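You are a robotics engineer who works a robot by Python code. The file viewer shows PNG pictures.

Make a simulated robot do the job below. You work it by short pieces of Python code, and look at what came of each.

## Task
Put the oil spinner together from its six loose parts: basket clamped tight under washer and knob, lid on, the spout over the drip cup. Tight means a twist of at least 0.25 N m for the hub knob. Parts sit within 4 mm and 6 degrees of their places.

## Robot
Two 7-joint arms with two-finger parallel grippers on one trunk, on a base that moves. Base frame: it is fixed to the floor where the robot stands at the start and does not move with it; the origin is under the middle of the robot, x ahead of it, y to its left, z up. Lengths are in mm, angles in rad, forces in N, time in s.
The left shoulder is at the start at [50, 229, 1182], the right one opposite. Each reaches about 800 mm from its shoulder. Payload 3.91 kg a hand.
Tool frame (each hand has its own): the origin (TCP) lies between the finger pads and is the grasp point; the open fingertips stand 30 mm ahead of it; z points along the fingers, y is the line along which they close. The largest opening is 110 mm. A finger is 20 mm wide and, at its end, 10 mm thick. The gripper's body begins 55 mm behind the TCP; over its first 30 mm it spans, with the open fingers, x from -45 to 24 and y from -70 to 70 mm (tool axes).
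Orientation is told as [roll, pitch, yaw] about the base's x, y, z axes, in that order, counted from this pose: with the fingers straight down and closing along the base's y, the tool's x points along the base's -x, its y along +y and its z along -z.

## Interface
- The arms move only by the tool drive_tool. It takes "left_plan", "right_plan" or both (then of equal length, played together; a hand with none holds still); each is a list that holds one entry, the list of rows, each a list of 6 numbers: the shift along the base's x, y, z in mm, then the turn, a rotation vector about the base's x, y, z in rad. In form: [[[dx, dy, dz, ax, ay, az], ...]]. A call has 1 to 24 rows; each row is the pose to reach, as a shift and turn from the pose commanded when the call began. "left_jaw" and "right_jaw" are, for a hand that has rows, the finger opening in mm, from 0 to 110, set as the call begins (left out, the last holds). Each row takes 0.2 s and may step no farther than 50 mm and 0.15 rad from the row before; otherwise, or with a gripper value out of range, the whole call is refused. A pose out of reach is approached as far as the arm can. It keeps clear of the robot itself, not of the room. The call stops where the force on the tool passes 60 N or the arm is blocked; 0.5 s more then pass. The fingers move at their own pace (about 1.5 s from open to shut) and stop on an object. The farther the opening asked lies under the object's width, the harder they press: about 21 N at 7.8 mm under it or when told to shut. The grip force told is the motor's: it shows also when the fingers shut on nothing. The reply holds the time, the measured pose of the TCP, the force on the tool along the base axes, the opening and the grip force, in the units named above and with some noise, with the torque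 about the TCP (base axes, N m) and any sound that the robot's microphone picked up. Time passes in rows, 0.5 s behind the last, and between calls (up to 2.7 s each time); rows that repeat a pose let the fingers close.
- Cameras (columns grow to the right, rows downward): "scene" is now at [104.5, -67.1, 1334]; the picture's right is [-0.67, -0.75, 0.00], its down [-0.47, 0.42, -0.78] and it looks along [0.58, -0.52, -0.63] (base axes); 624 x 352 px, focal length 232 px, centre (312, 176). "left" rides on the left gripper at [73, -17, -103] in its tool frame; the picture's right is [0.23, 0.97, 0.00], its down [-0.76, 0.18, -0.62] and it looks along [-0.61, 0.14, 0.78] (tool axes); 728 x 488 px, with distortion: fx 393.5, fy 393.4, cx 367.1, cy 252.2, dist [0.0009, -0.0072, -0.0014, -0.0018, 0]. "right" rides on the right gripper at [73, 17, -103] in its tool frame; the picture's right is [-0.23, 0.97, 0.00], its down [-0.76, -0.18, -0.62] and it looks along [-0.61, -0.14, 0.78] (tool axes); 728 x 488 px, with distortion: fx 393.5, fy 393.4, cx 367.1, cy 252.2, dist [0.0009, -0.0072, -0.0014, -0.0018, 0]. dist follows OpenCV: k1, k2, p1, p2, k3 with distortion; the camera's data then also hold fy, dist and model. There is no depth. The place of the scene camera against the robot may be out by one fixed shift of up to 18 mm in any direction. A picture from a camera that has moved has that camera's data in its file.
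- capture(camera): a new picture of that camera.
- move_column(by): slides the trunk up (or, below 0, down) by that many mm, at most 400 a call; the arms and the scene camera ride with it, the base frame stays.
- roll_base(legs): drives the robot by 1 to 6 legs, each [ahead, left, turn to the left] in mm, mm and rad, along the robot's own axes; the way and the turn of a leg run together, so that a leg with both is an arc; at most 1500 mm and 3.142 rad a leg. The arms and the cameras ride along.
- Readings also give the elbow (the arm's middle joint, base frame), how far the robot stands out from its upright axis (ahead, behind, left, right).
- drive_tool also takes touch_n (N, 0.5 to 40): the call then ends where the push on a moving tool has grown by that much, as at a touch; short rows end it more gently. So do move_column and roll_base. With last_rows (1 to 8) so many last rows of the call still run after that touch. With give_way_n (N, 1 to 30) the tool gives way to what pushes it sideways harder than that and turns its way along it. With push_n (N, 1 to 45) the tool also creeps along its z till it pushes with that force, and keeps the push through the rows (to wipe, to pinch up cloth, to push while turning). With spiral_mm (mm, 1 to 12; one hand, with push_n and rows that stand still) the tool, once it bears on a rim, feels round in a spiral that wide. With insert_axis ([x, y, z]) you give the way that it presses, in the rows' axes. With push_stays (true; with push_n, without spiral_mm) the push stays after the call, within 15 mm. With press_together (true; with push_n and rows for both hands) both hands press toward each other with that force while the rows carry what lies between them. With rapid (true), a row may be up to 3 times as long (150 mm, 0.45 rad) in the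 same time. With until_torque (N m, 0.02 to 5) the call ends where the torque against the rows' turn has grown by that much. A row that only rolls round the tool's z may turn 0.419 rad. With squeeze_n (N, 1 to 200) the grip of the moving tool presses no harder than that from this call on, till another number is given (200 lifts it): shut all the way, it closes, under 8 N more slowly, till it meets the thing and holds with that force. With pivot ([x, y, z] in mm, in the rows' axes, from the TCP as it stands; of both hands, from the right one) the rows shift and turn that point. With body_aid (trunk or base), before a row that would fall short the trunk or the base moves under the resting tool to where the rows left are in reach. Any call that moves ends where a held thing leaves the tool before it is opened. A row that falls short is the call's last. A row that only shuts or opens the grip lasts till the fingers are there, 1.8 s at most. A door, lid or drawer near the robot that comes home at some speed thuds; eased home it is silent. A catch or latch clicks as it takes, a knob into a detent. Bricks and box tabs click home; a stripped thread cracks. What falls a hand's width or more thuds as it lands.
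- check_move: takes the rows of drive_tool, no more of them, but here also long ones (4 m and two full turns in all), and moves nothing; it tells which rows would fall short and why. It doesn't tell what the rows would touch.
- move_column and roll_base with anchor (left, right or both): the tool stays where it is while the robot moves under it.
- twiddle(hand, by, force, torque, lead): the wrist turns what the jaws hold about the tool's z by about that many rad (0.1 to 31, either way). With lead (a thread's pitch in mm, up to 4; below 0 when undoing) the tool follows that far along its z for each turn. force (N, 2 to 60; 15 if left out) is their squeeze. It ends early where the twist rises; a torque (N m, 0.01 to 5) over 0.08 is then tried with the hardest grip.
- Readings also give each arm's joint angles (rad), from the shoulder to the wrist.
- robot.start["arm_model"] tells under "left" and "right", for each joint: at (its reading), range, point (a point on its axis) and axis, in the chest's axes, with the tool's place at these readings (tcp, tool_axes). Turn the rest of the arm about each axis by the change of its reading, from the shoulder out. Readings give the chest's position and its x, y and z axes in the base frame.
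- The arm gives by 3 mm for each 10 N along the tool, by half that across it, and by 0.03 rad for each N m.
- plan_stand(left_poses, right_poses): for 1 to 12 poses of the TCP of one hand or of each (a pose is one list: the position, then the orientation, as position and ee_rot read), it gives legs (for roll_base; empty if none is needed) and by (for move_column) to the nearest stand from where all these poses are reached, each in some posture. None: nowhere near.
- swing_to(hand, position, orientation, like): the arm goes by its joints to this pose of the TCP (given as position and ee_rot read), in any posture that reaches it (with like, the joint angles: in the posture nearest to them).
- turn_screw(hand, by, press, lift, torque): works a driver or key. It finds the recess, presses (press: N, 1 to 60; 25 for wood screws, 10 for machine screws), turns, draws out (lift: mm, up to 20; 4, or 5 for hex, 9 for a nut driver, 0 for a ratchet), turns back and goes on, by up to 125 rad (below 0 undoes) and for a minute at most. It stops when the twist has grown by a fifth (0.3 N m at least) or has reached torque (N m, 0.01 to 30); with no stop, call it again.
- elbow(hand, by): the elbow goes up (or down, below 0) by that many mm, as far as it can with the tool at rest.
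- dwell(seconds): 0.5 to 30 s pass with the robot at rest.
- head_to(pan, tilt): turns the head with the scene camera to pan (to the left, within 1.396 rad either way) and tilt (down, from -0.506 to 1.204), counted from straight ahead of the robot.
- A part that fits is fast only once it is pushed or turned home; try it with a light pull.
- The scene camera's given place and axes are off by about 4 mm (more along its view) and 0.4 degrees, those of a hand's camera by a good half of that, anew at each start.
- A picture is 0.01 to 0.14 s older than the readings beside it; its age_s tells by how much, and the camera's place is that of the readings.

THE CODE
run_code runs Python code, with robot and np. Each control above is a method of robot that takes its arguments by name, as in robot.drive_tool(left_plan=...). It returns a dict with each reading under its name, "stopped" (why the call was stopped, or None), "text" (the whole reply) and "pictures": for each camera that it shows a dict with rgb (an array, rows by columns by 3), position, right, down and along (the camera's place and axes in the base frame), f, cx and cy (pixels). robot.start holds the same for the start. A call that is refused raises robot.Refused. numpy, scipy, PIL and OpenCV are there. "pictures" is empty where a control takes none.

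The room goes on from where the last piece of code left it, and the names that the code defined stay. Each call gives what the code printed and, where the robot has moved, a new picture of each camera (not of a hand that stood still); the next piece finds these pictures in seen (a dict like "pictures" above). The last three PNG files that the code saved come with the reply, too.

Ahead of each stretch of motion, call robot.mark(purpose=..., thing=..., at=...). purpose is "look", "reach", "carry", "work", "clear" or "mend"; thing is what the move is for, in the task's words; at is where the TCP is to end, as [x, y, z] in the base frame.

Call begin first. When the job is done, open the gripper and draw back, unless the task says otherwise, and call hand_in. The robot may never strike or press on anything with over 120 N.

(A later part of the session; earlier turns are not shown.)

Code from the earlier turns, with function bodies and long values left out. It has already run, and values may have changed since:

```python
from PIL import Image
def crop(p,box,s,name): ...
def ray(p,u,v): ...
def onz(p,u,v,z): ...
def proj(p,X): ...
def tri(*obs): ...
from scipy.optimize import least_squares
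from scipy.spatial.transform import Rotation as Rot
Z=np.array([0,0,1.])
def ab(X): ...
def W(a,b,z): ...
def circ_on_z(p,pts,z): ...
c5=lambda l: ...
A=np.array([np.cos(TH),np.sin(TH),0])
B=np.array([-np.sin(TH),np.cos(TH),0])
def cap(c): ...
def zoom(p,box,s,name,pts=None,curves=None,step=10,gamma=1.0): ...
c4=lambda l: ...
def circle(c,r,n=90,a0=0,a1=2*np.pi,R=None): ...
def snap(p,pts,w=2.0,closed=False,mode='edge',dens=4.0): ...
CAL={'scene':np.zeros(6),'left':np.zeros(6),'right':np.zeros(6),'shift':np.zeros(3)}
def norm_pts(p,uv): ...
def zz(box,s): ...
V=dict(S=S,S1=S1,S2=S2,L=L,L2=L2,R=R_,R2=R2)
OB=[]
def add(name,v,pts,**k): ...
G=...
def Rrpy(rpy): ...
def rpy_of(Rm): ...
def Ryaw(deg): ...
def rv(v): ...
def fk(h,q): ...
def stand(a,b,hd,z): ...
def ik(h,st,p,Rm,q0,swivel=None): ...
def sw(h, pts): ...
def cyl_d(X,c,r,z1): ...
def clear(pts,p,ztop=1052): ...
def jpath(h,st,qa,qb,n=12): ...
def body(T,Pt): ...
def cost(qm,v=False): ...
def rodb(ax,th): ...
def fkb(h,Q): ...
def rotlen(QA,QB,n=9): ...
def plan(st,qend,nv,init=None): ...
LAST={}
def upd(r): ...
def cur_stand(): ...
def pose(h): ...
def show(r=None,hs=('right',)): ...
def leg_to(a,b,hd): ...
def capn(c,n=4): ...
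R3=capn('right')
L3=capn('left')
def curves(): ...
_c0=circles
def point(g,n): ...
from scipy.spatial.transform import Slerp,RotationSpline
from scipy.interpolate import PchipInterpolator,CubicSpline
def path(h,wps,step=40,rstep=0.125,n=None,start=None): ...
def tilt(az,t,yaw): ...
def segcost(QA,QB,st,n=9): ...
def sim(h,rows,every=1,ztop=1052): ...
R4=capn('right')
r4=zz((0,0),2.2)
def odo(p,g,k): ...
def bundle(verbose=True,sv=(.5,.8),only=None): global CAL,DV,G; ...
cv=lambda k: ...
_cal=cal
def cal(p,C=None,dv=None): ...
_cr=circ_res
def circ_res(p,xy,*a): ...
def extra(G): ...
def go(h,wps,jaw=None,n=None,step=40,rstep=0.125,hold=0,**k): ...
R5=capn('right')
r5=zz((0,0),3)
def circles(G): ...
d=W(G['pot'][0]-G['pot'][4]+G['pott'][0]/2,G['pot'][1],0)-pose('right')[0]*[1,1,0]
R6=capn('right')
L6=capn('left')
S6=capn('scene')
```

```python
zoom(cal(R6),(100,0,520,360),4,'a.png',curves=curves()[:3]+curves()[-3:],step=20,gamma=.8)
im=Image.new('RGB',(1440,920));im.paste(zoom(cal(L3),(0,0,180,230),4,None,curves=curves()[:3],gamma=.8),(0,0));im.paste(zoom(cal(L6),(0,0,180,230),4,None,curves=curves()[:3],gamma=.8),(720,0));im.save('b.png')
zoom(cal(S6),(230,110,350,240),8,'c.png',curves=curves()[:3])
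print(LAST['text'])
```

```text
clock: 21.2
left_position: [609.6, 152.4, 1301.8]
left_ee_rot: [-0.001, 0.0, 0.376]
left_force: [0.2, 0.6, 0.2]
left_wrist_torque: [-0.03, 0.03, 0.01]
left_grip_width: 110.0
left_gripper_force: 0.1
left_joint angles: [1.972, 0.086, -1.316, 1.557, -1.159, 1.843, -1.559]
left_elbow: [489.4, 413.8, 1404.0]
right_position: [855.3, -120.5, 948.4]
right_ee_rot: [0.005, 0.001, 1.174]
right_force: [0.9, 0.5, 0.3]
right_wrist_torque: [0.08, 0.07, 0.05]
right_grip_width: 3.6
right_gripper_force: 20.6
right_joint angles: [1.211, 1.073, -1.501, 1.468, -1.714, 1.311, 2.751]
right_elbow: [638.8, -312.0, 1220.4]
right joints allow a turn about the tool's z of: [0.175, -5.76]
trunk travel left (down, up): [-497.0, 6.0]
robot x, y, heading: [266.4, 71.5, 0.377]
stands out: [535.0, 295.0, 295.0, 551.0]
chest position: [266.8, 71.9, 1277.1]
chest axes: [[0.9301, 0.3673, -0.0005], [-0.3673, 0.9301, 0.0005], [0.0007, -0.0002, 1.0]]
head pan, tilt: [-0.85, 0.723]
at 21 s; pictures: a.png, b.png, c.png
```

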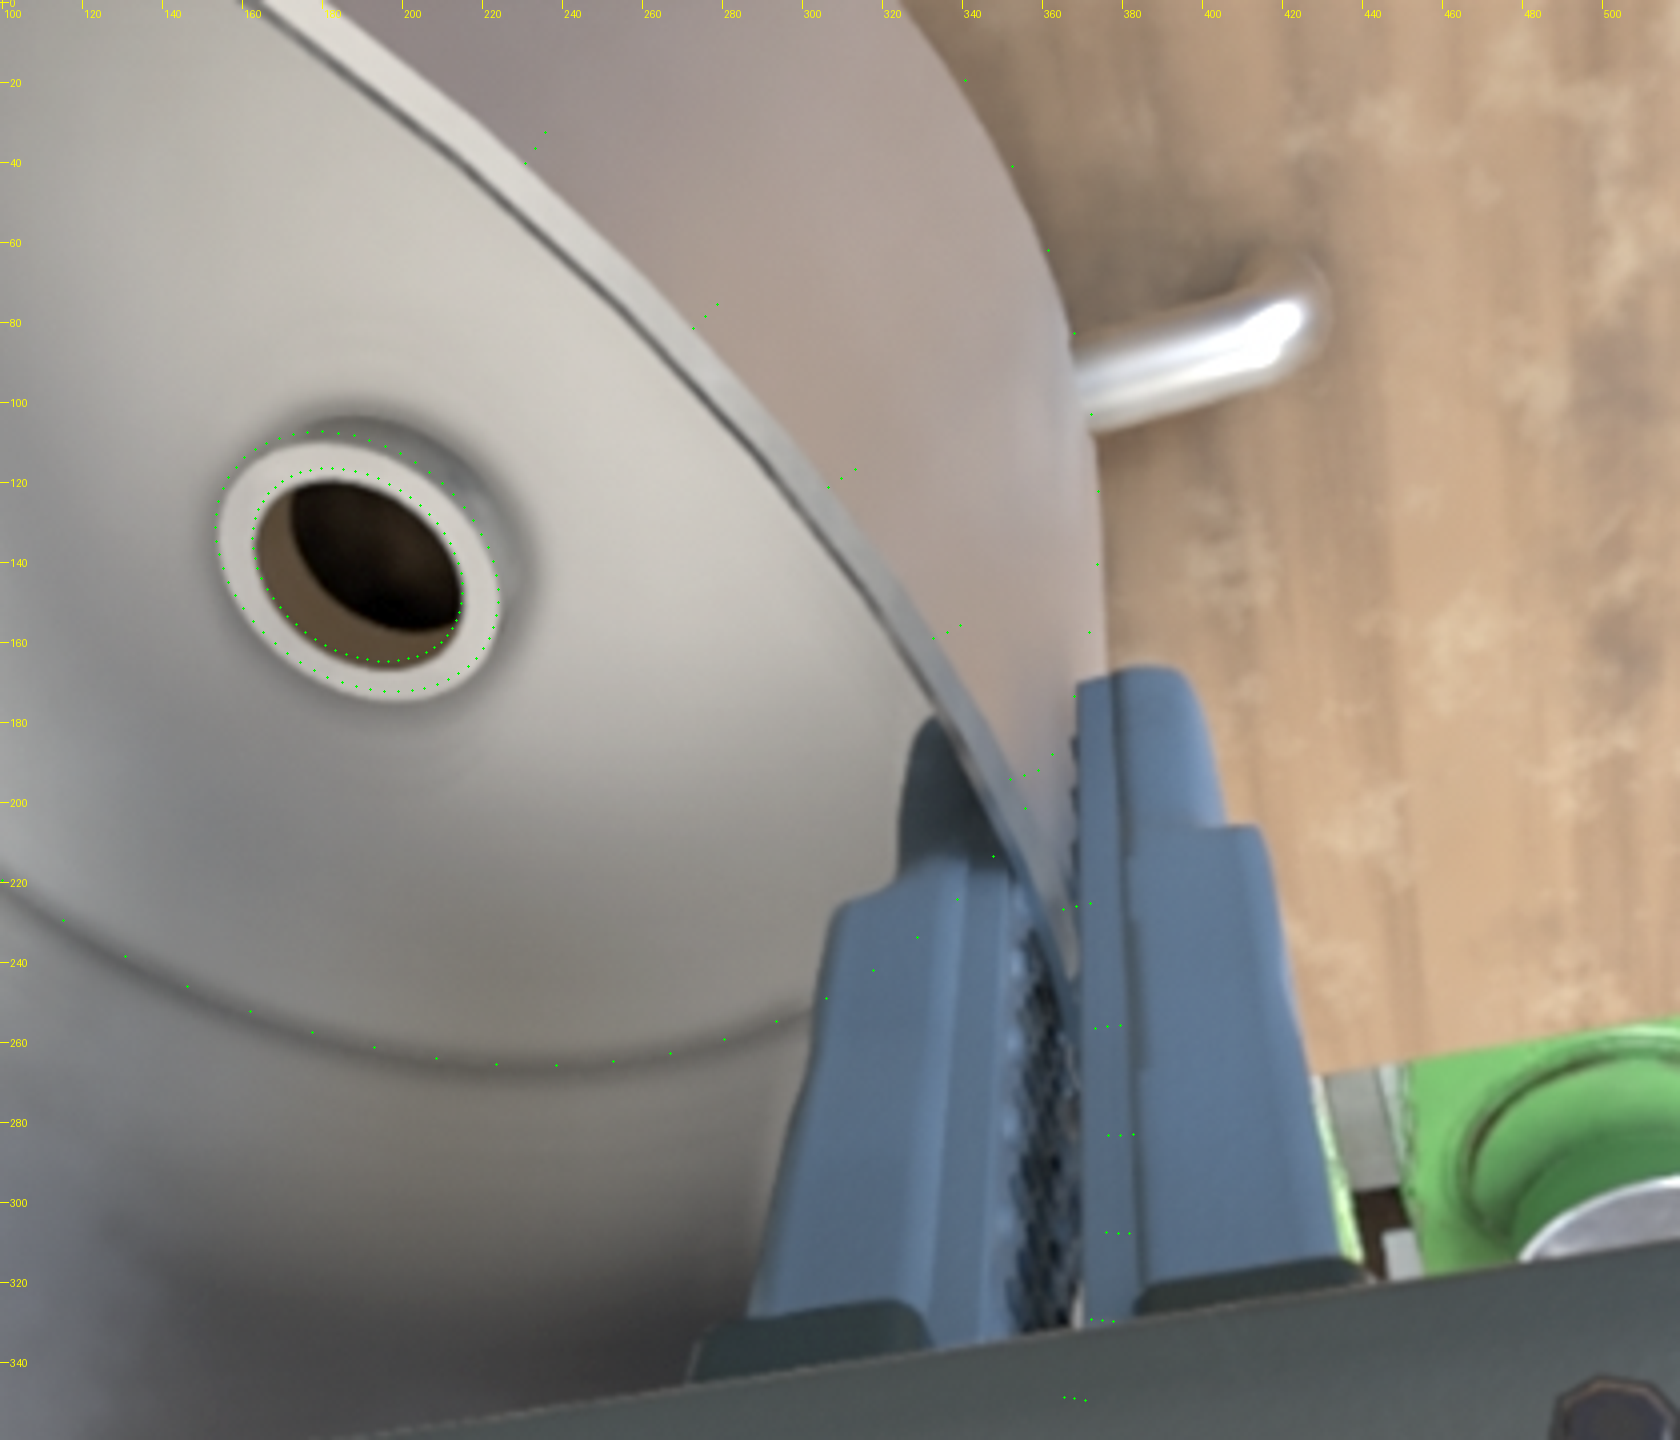

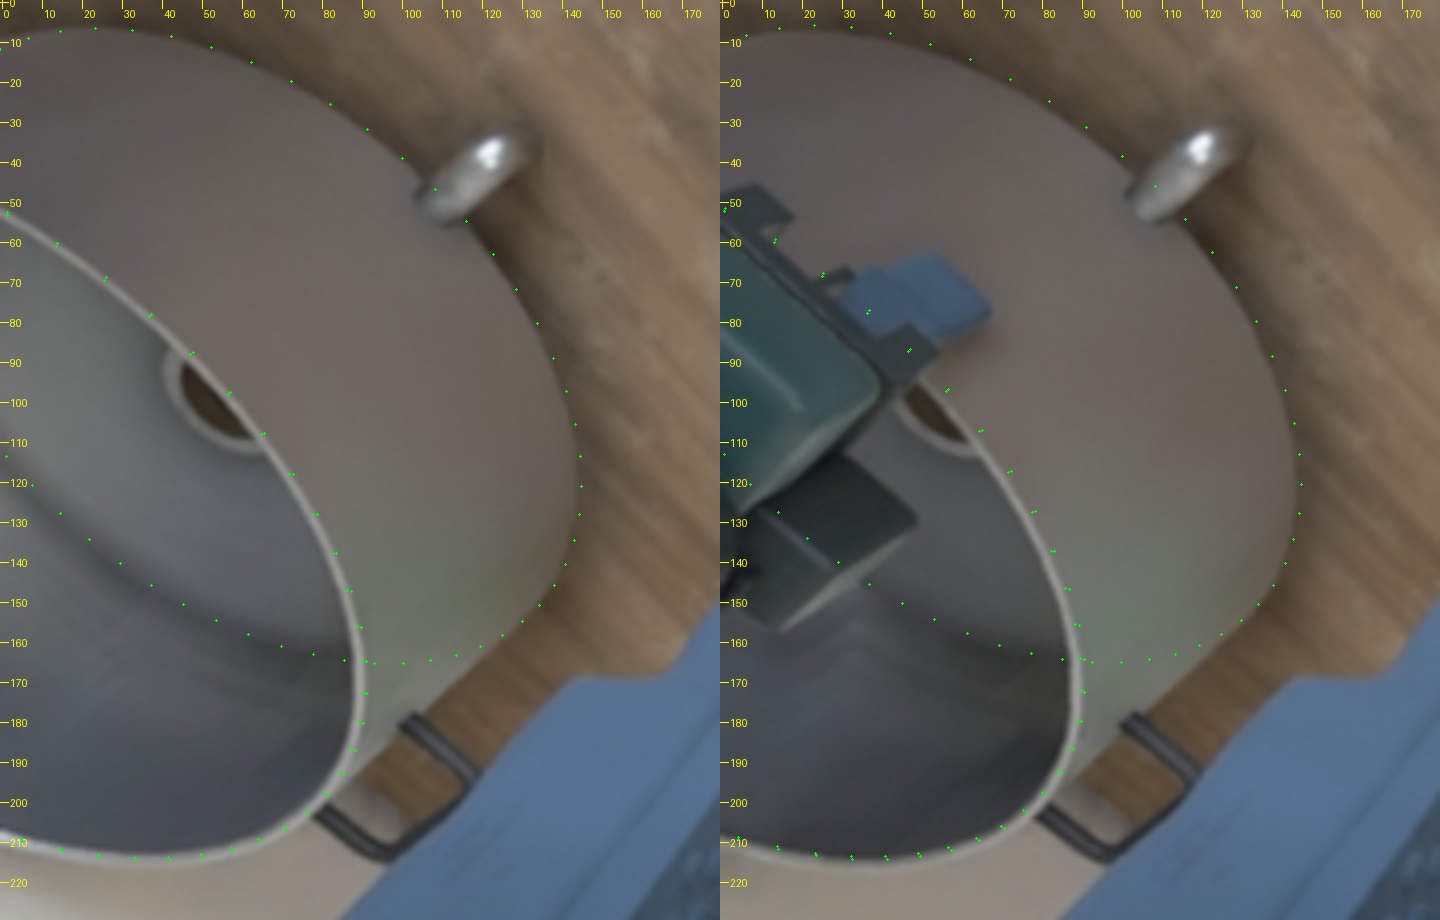

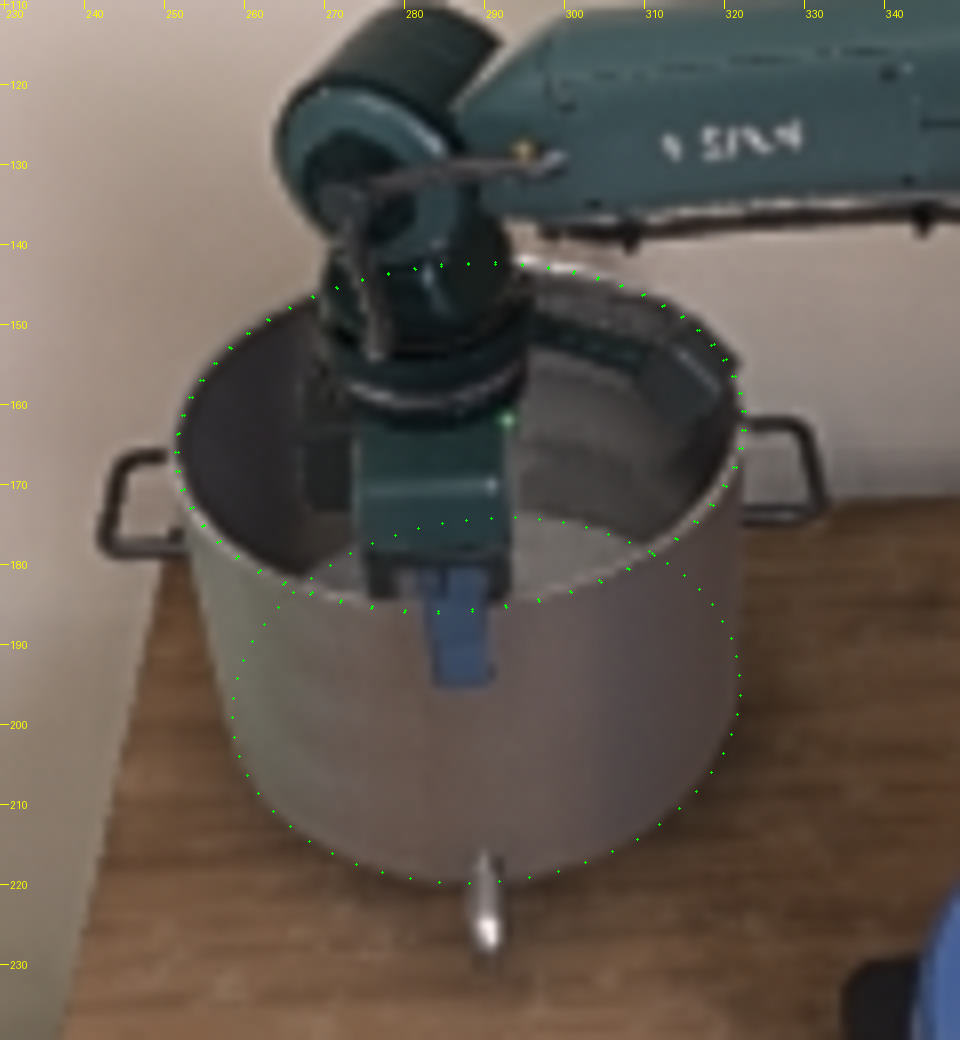

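```python
robot.mark(purpose='mend',thing='drum with the spout',at=W(832,231,911).tolist())
show(robot.dwell(seconds=0.5))
R6b=capn('right');print(np.abs(R6b['rgb'].astype(int)-R6['rgb']).mean())
# gap of the fingers and wall seen in the tool frame
p,Rm=pose('right');q=cal(R6b)
def ontool(q,u,v,ax,val,T=None):
    p,Rm=T or q['tool'];o,d=ray(q,u,v);o=Rm.T@(o-p);d=Rm.T@d;return o+d*(val-o[ax])/d[ax]
for u,v in [(368.7,171),(369.5,250),(370,325),(352,230),(349,300),(347.5,325)]: print(u,v,ontool(q,u,v,0,10).round(1))
zoom(q,(300,150,430,345),7,'a.png',gamma=.6)
```

```text
t 21.7 stand [ 216.  172. 1277.] 45.0
right [832.6 230.6 948.5] rpy [ 0.5  0.  90.6] F [0.4 1.1 0.8] T [0.03 0.13 0.06] w 3.6 g 21.0
   q [ 1.21  1.07 -1.5   1.47 -1.71  1.31  2.75] elbow [ 708.  -29. 1220.] sw 94
4.1512659130487
368.7 171 [10.   1.  23.7]
369.5 250 [ 10.    1.2 -21.2]
370 325 [ 10.    1.2 -46.9]
352 230 [ 10.   -3.9 -10.5]
349 300 [ 10.   -3.7 -38.4]
347.5 325 [ 10.   -3.7 -45.9]
at 22 s; pictures: scene, a.png
```

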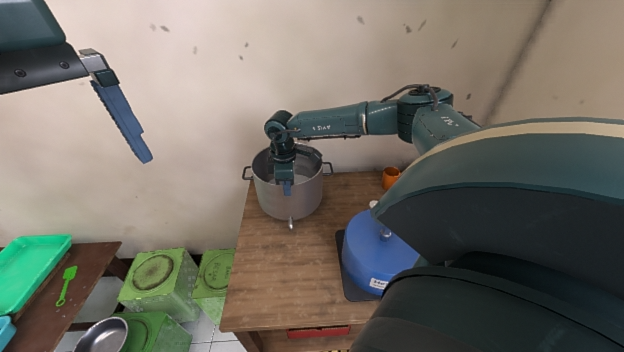

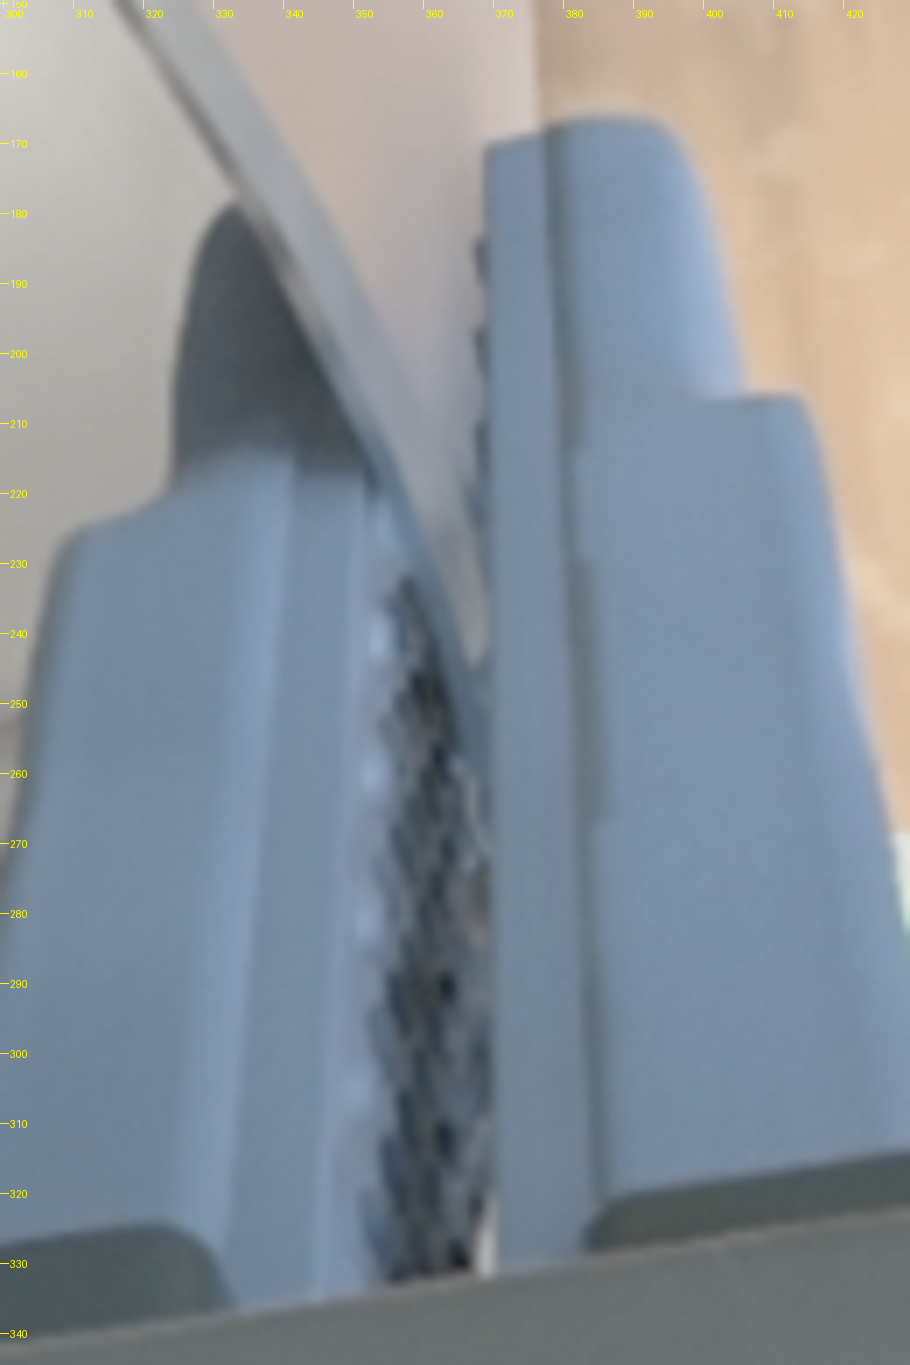

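```python
robot.mark(purpose='mend',thing='drum with the spout',at=W(833,230,909).tolist())
show(robot.drive_tool(right_plan=[[[0,0,z,0,0,0] for z in (0,-4,-18,-32,-40)]],right_jaw=18))
show(robot.drive_tool(right_plan=[[[0,0,0,0,0,0]]*3],right_jaw=0,squeeze_n=200))
robot.mark(purpose='carry',thing='drum with the spout',at=W(682,-132,1006).tolist())
show(robot.drive_tool(right_plan=[[[0,0,z,0,0,0] for z in (1,3,6,9,12)]]))
R7=capn('right')
zoom(cal(R7),(0,0,560,380),3,'a.png',curves=curves()[:3]+curves()[-3:],step=20)
```

```text
> right joints allow a turn about the tool's z of: [0.175, -5.76]
t 23.3 stand [ 216.  172. 1278.] 45.0
right [832.4 231.2 909.4] rpy [ 0.5  0.  90.6] F [-0.1  0.3 -0.3] T [ 0.01 -0.02 -0.01] w 17.6 g 0.1
   q [ 1.17  1.03 -1.56  1.39 -1.72  1.22  2.74] elbow [ 709.  -18. 1208.] sw 97
  > right joints allow a turn about the tool's z of: [0.175, -5.76]
t 24.5 stand [ 216.  172. 1278.] 45.0
right [832.1 230.9 909.5] rpy [ 0.   0.1 90.4] F [-1.7 -0.3 -0.2] T [-0.09 -0.28 -0.21] w 3.5 g 21.6
   q [ 1.17  1.03 -1.56  1.4  -1.72  1.22  2.75] elbow [ 709.  -19. 1207.] sw 98
  > right joints allow a turn about the tool's z of: [0.175, -5.76]
t 25.9 stand [ 216.  172. 1276.] 45.1
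right [832.5 232.6 916.3] rpy [ 2.1  0.1 90.7] F [-0.1  0.2 -7.7] T [ 0.01  0.9  -0.01] w 3.6 g 21.1
   q [ 1.18  1.03 -1.54  1.39 -1.68  1.25  2.72] elbow [ 709.  -23. 1209.] sw 97
at 26 s; pictures: scene, right, a.png
```

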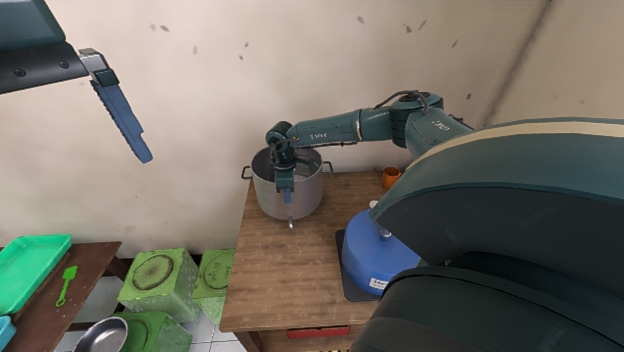

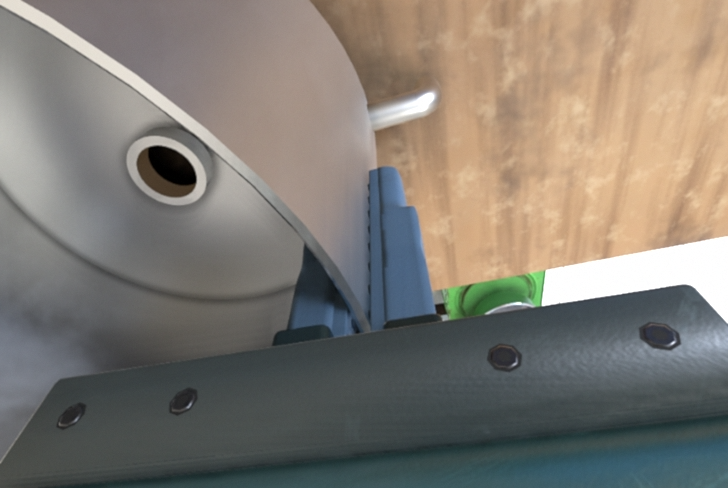

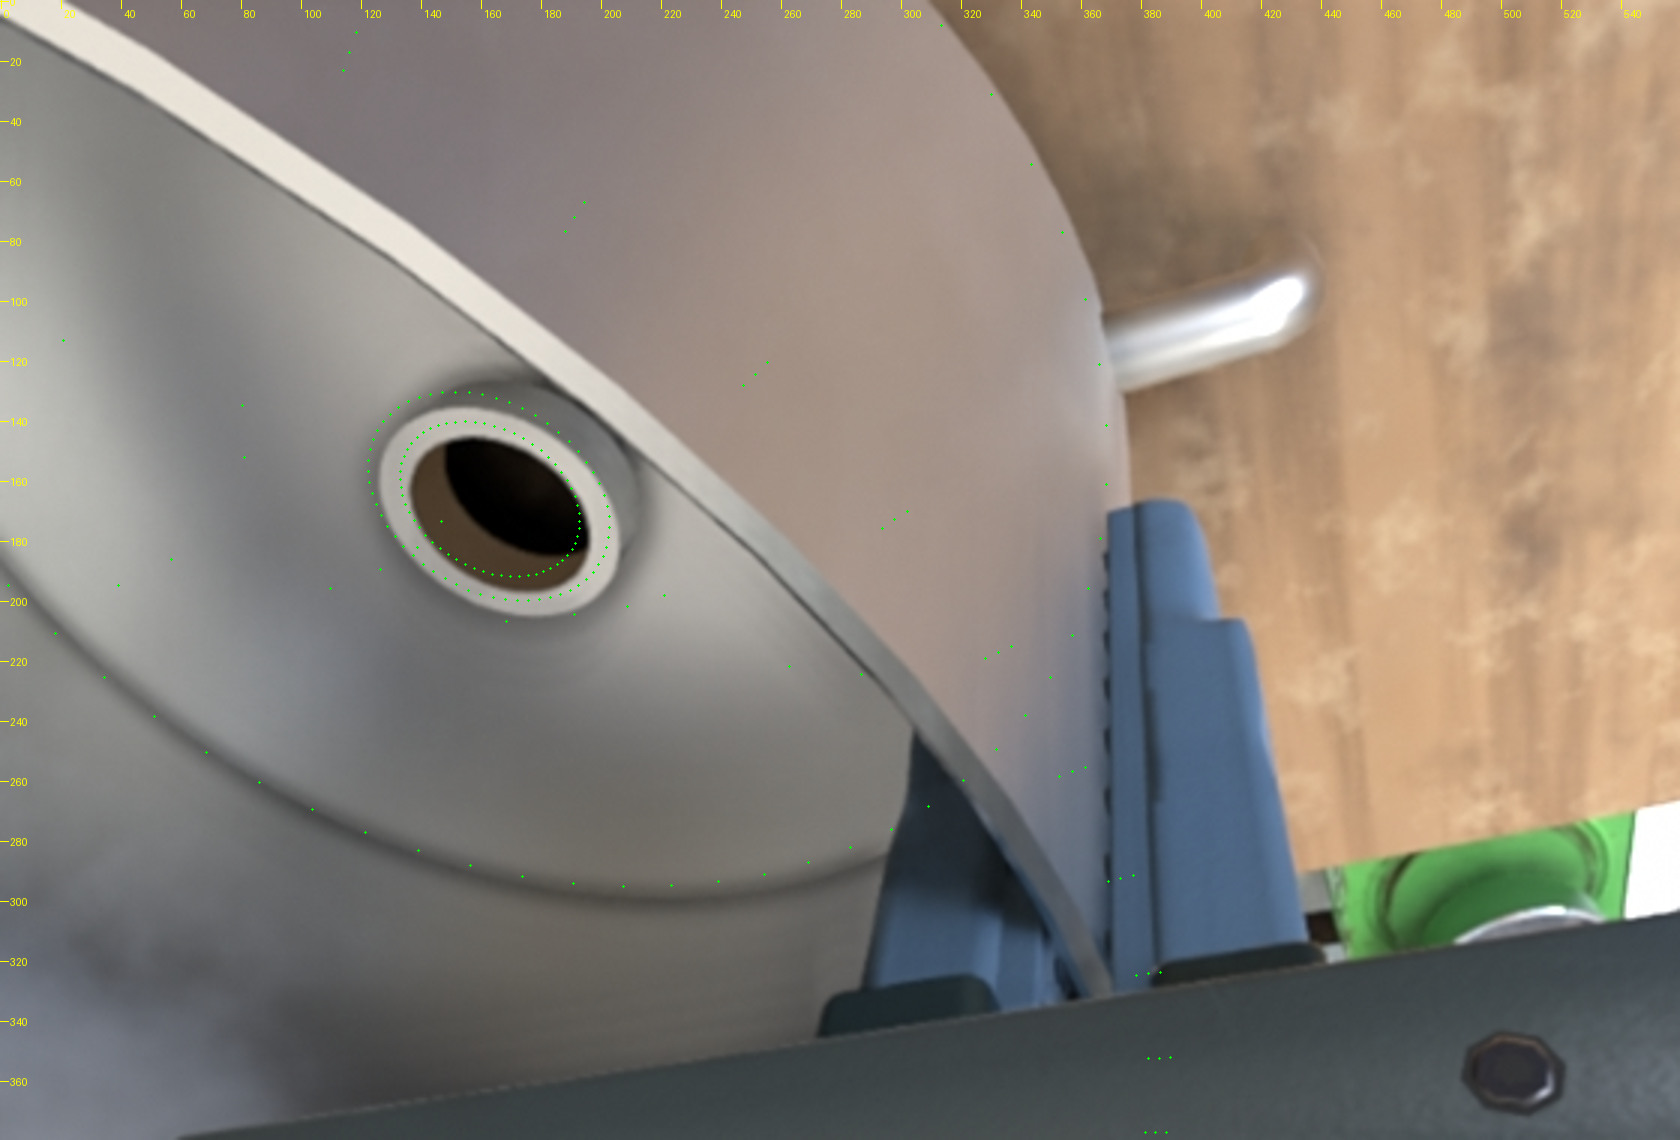

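```python
def smooth(n): 
    t=np.arange(1,n+1)/n; return t*t*(3-2*t)
def rel(h,d,rot=(0,0,0),n=6,prof=None,hold=0,jaw=None,**k):
    s=smooth(n) if prof is None else np.array(prof)
    rows=np.outer(s,np.r_[W(*d),W(*rot)]).tolist();rows+=[rows[-1]]*hold
    kw={h+'_plan':[rows]}
    if jaw is not None: kw[h+'_jaw']=jaw
    r=robot.drive_tool(**kw,**k);show(r,(h,));return r
def toolcam(p):
    # camera in its own tool frame (nominal mount from the start pictures, plus calibration)
    q=dict(p);q.update(MOUNT[p['cam']]);return cal(q)
MOUNT={}
for h,ps in (('right',[R3,R4,R5,R6,R6b,R7]),('left',[L3,L6])):
    m={k:np.mean([p['tool'][1].T@(p[k]-(p['tool'][0] if k=='position' else 0)) for p in ps],0) for k in('position','right','down','along')};MOUNT[h]=m;print(h,m)
def autosnap(p,c,r,Rm,rng_,w=3,mode='edge',n=24):
    t=np.radians(np.linspace(*rng_,n));X=c+r*(np.outer(np.cos(t),Rm[:,0])+np.outer(np.sin(t),Rm[:,1]))
    return snap(p,proj(p,X),w=w,mode=mode)
def pot_in_tool(p,dv=(0,0)):
    q=toolcam(p);sh=lambda l:[(u+dv[0],v+dv[1]) for u,v in r5(l)]
    E={'O':snap(q,sh([(90,20),(250,115),(410,228),(600,372),(780,540),(900,670),(1010,820),(1085,945)]),w=3.5),
       'h':snap(q,sh([(411,490),(428,451),(474,437),(535,455),(583,503),(587,558),(540,591),(477,580),(430,540)]),closed=True,w=3.5),
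       'H':snap(q,sh([(379,480),(402,425),(467,407),(550,432),(610,497),(615,572),(552,616),(467,602),(402,550)]),closed=True,w=3.5),
       'b':snap(q,sh([(935,8),(1003,95),(1058,190),(1097,290)]),w=3.5)}
    g=G['pot'];hz=g[3]-G['pothole'][2];bz=g[3]-g[2]
    def f(x):
        Rm=rv([x[3],x[4],0]);z=Rm[:,2];c=x[:3]
        return np.concatenate([circ_res(q,norm_pts(p,E['O']),c,g[4],Rm),circ_res(q,norm_pts(p,E['h']),c+z*hz,G['pothole'][0],Rm),circ_res(q,norm_pts(p,E['H']),c+z*hz,G['pothole'][1],Rm),circ_res(q,norm_pts(p,E['b']),c+z*bz,g[4],Rm)])
    o=least_squares(f,[0,-114,-41,0,0],loss='soft_l1',x_scale=[1,1,1,.01,.01]);z=rv([o.x[3],o.x[4],0])[:,2]
    print('rim centre',o.x[:3].round(2),'tilt',np.degrees(o.x[3:]).round(2),'hole',(o.x[:3]+z*hz).round(2),'rms',o.fun.std().round(2),[len(e) for e in E.values()])
    return o.x[:3],z
pot_in_tool(R7)
rel('right',(0,0,32),(0,-0.034,0),n=9)
R8=capn('right');pc,pz=pot_in_tool(R8)
```

```text
right {'position': array([  72.397,   15.884, -103.242]), 'right': array([-0.226,  0.974,  0.001]), 'down': array([-0.762, -0.177, -0.623]), 'along': array([-0.606, -0.141,  0.782])}
left {'position': array([  73.002,  -17.675, -104.032]), 'right': array([ 0.227,  0.974, -0.   ]), 'down': array([-0.762,  0.178, -0.623]), 'along': array([-0.606,  0.142,  0.782])}
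rim centre [  -0.88 -115.59  -41.08] tilt [-0.21 -0.1 ] hole [  -1.11 -115.09   94.74] rms 0.22 [35, 40, 40, 27]
  > right joints allow a turn about the tool's z of: [0.175, -5.76]
t 28.5 stand [ 216.  172. 1276.] 45.1
right [832.6 231.5 954.1] rpy [-1.4  0.1 90.7] F [ 0.4  0.4 -8. ] T [-0.03  0.92  0.  ] w 3.6 g 21.3
   q [ 1.24  1.09 -1.53  1.5  -1.74  1.3   2.79] elbow [ 709.  -36. 1226.] sw 95
rim centre [  -0.93 -115.64  -40.96] tilt [-0.24 -0.1 ] hole [  -1.17 -115.06   94.86] rms 0.25 [35, 40, 40, 27]
at 29 s; pictures: scene, right
```

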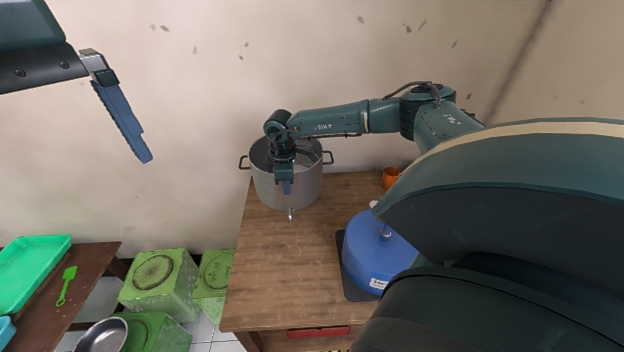

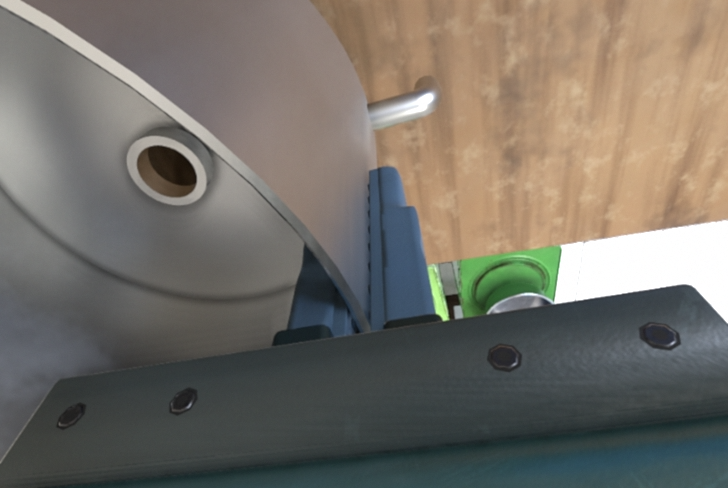

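```python
def path(h,wps,step=40,rstep=0.125,n=None,start=None,ease=2):
    p0,R_0=start or pose(h)
    Ps=np.array([p0]+[w[0] for w in wps],float);Rs=[R_0]
    for w in wps: Rs.append(Rs[-1] if w[1] is None else w[1])
    Rs=Rot.from_matrix(Rs)
    d=np.maximum(np.linalg.norm(np.diff(Ps,axis=0),axis=1)/step,(Rs[1:]*Rs[:-1].inv()).magnitude()/rstep)+1e-6
    s=np.r_[0,np.cumsum(d)]
    if n is None: n=min(24,int(np.ceil(s[-1]+(ease if s[-1]>1.5 else 1))))
    i=np.arange(n);w=np.minimum(1,np.minimum(i+1,n-i)/(ease+1))
    t=np.clip(np.cumsum(w)/w.sum()*s[-1],0,s[-1])
    Pp=PchipInterpolator(s,np.array([ab(p) for p in Ps]))(t)@np.array([A,B,Z]);Rr=Slerp(s,Rs)(t)
    return np.c_[Pp-p0,(Rr*Rs[0].inv()).as_rotvec()].tolist()
rows=path('right',[(W(800,222,1045),Ryaw(112)),(W(682,160,1182),Ryaw(180))],n=20,ease=5)
sim('right',rows,4,900);ck=robot.check_move(right_plan=[rows])['text'];print(ck)
if ck.startswith('every'):
    robot.mark(purpose='carry',thing='drum with the spout',at=W(682,-134,1006).tolist())
    show(robot.drive_tool(right_plan=[rows]))
    R9=capn('right');pc,pz=pot_in_tool(R9)
    if LAST['stopped'] is None and abs(pc[2]+41)<2 and pose('right')[0][2]>1176:
        show(robot.roll_base(legs=[leg_to(216,-120,45)]))
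        show(robot.head_to(pan=-0.62,tilt=0.72),())
        R9=capn('right');pc,pz=pot_in_tool(R9);S9=capn('scene');L9=capn('left')
        zoom(cal(L9),(0,0,400,330),4,'a.png',curves=curves()[3:5],step=20,gamma=.8)
```

```text
0 [831. 231. 959.] 0.0 [ 1.24  1.1  -1.52  1.52 -1.74  1.32  2.77] E [ 710.  -35. 1225.] sw 94 [217, 181, 470]
4 [ 810.  225. 1022.] 0.0 [ 1.33  1.17 -1.45  1.68 -1.68  1.47  2.59] E [ 706.  -56. 1244.] sw 90 [252, 216, 449]
8 [ 772.  211. 1094.] 0.0 [ 1.43  1.27 -1.37  1.88 -1.59  1.64  2.27] E [ 698.  -80. 1263.] sw 86 [298, 245, 425]
12 [ 731.  190. 1151.] 0.0 [ 1.52  1.34 -1.29  2.04 -1.48  1.78  1.96] E [ 689. -101. 1276.] sw 82 [340, 279, 404]
16 [ 693.  167. 1179.] 0.0 [ 1.6   1.41 -1.26  2.18 -1.37  1.85  1.69] E [ 677. -120. 1283.] sw 80 [361, 303, 385]
19 [ 682.  160. 1182.] 0.0 [ 1.61  1.44 -1.25  2.22 -1.34  1.85  1.61] E [ 672. -127. 1284.] sw 80 [363, 307, 378]
every row is in reach
  > right joints allow a turn about the tool's z of: [1.396, -4.538]
t 33.9 stand [ 216.  172. 1276.] 45.1
right [ 682.6  160.7 1181.4] rpy [ -0.3   0.3 179.9] F [ 0.1 -0.2 -8.4] T [-0.93 -0.02  0.01] w 3.6 g 20.9
   q [ 1.57  1.44 -1.22  2.22 -1.35  1.85  1.6 ] elbow [ 669. -130. 1284.] sw 80
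rim centre [  -0.97 -115.73  -40.83] tilt [-0.24 -0.11] hole [  -1.23 -115.17   94.99] rms 0.41 [35, 37, 40, 27]
t 36.2 stand [ 214. -124. 1275.] 44.5
right [ 680.4 -138.3 1180.7] rpy [ -0.3  -0.1 179.5] F [-0.3 -0.  -7.9] T [-0.91 -0.01 -0.02] w 3.6 g 21.5
   q [ 1.57  1.44 -1.22  2.22 -1.35  1.85  1.6 ] elbow [ 667. -428. 1282.] sw 80
t 37.3 stand [ 214. -124. 1276.] 44.5
rim centre [  -0.92 -115.69  -40.88] tilt [-0.25 -0.11] hole [  -1.18 -115.11   94.94] rms 0.44 [35, 39, 40, 27]
at 37 s; pictures: scene, right, left, a.png
```

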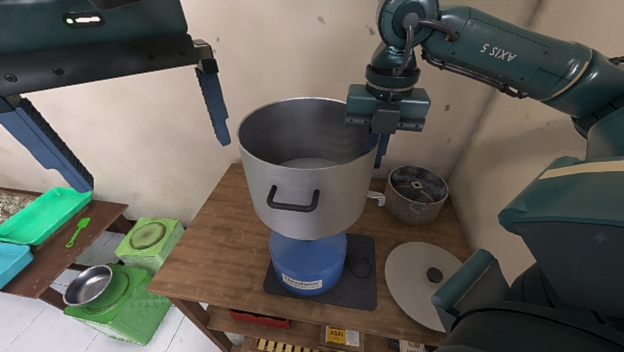

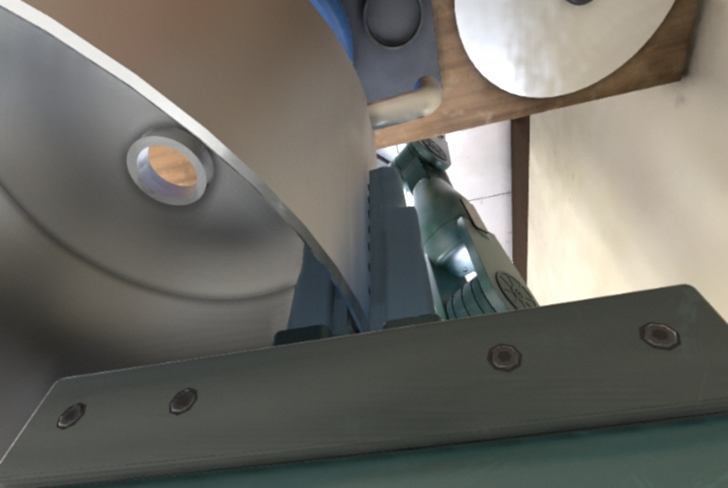

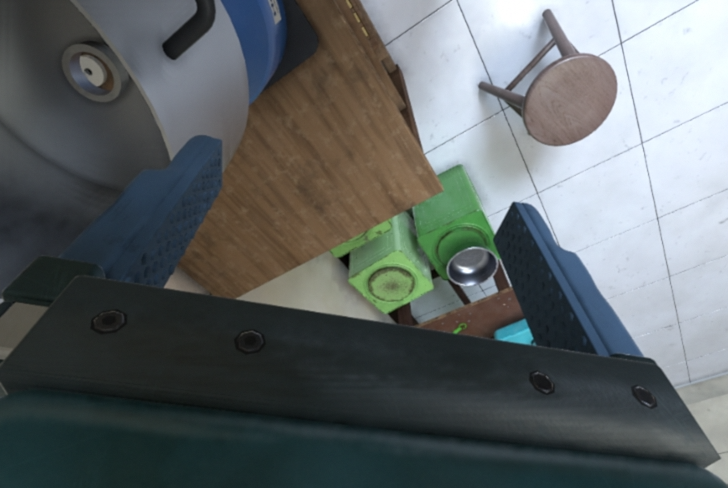

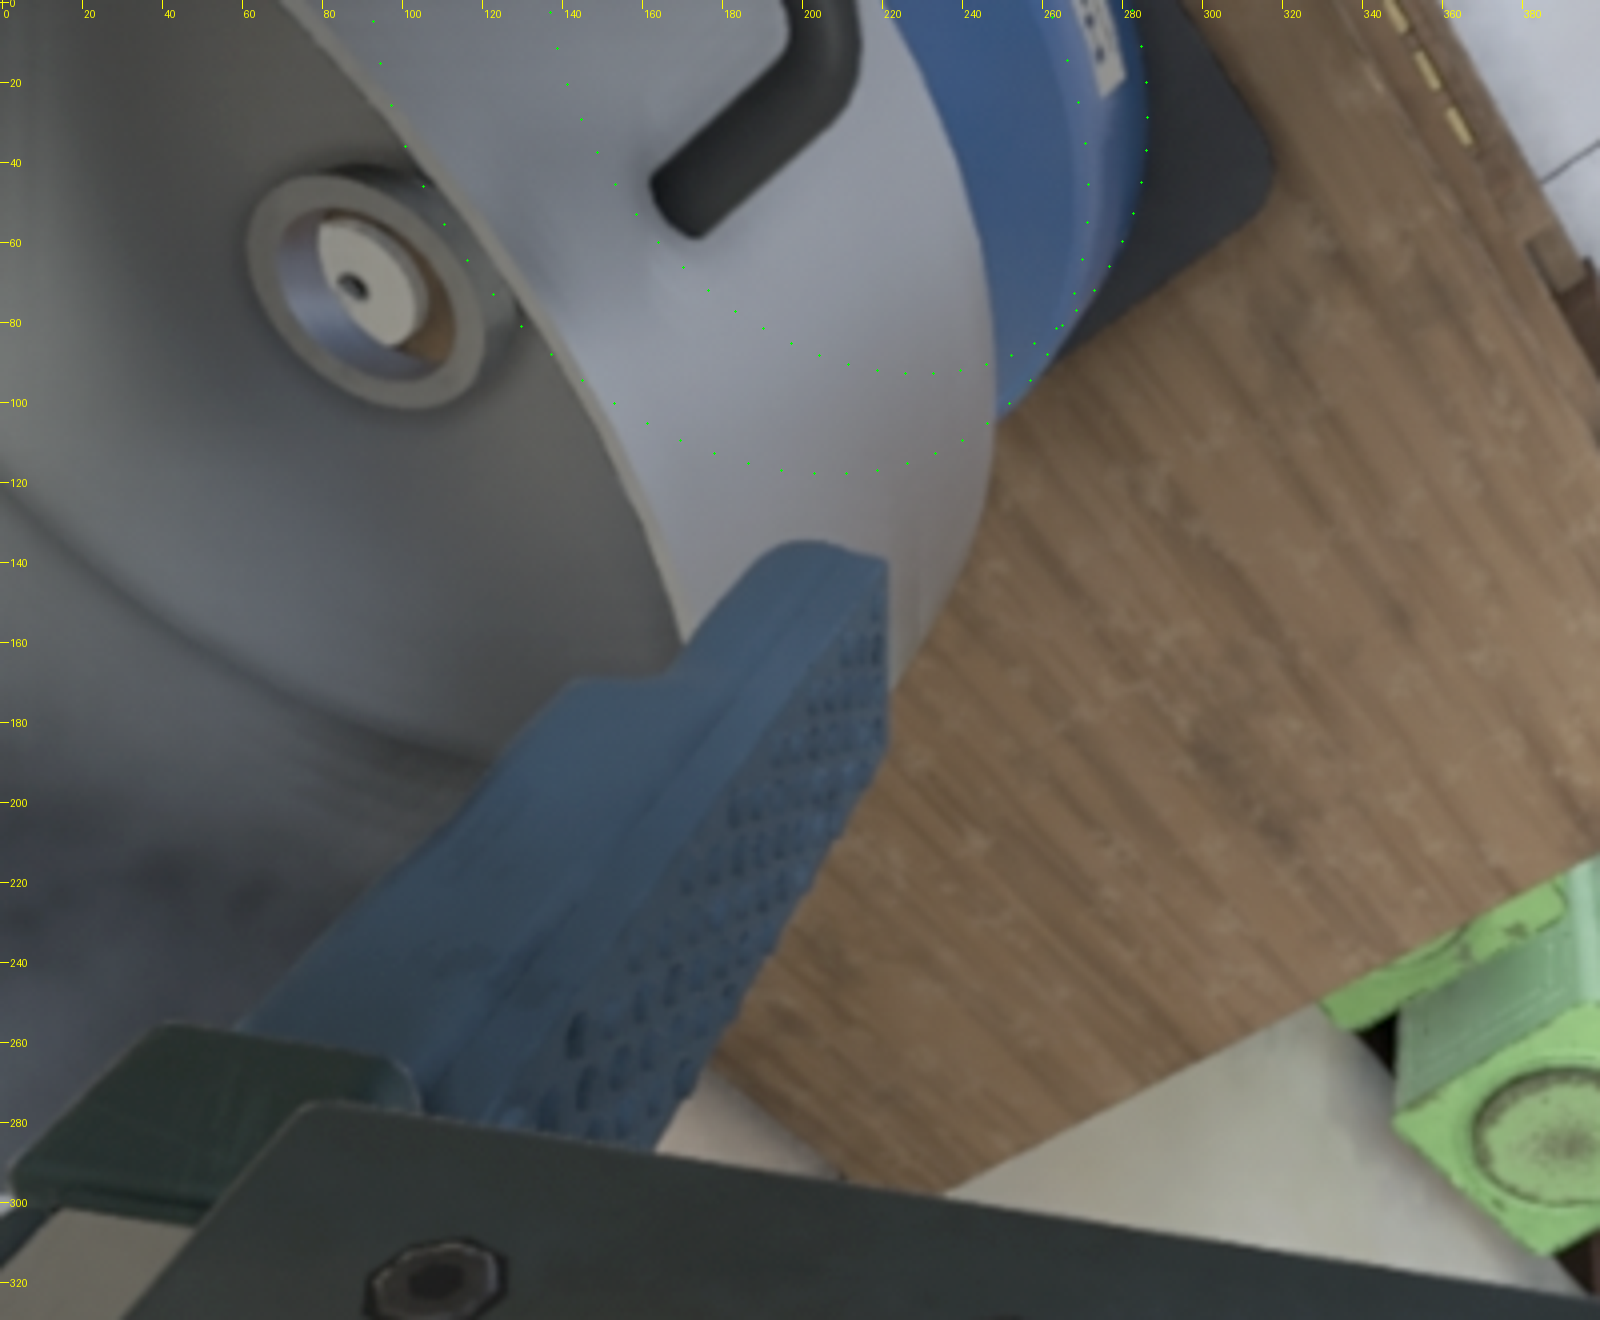

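```python
q=cal(R9)
print('skirting',[ab(onz(q,u,v,z)).round(0) for u,v,z in [(511,125,0),(512,260,0),(530,125,100),(528,260,100),(682,79,785),(695,5,785)]])
def hole_w():
    p,Rm=pose('right');return p+Rm@(pc+pz*150),Rm@pz
h,zax=hole_w();print('hole',ab(h),ab(zax))
SP=G['base'][:2].copy();d=SP-ab(h)[:2];print(d)
rot=np.cross(zax,-Z);print(np.degrees(ab(rot)))
rows=[]
for s,t in zip(smooth(10),np.minimum(1,np.arange(1,11)/3)): rows.append([*W(d[0]*t,d[1]*t,-110*s),0,0,0])
sim('right',rows,9,900)
show(robot.drive_tool(right_plan=[rows],touch_n=5))
R10=capn('right');pc,pz=pot_in_tool(R10);L10=capn('left');S10=capn('scene')
sq=np.vstack([np.linspace(point(G,'sq%d'%i),point(G,'sq%d'%((i+1)%4)),8) for i in range(4)])
spn=[sq,circle(point(G,'tip'),4,20)]
im=Image.new('RGB',(1600,880));im.paste(zoom(cal(R10),(40,90,240,310),4,None,curves=spn,step=20),(0,0));im.paste(zoom(cal(L10),(40,0,240,220),4,None,curves=spn,gamma=.8,step=20),(800,0));im.save('a.png')
```

```text
skirting [array([ 168., -501.,    0.]), array([-431., -499.,    0.]), array([ 200., -531.,  100.]), array([-353., -533.,  100.]), array([ 537., -492.,  785.]), array([ 616., -488.,  785.])]
hole [ 679.936  -22.073 1071.966] [-0.006  0.001 -1.   ]
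[2.244 3.537]
[-0.044 -0.335  0.   ]
0 [ 681. -137. 1177.] 0.0 [ 1.56  1.44 -1.22  2.22 -1.36  1.84  1.6 ] E [ 667. -425. 1282.] sw 80 [353, 283, 80]
9 [ 683. -134. 1070.] 0.0 [ 1.25  1.47 -1.3   2.26 -1.62  1.55  1.57] E [ 660. -435. 1266.] sw 90 [247, 208, 70]
  > right joints allow a turn about the tool's z of: [1.396, -4.538]
t 42.2 stand [ 214. -124. 1276.] 44.5
right [ 683.1 -135.2 1071.1] rpy [ -0.2  -0.2 179.6] F [-0.4  0.9 -8.3] T [-0.92 -0.03  0.01] w 3.6 g 21.5
   q [ 1.32  1.48 -1.37  2.26 -1.62  1.54  1.57] elbow [ 659. -435. 1269.] sw 90
rim centre [  -0.91 -115.63  -40.96] tilt [-0.27 -0.11] hole [  -1.18 -114.99   94.86] rms 0.64 [35, 38, 37, 27]
at 42 s; pictures: scene, right, a.png
```

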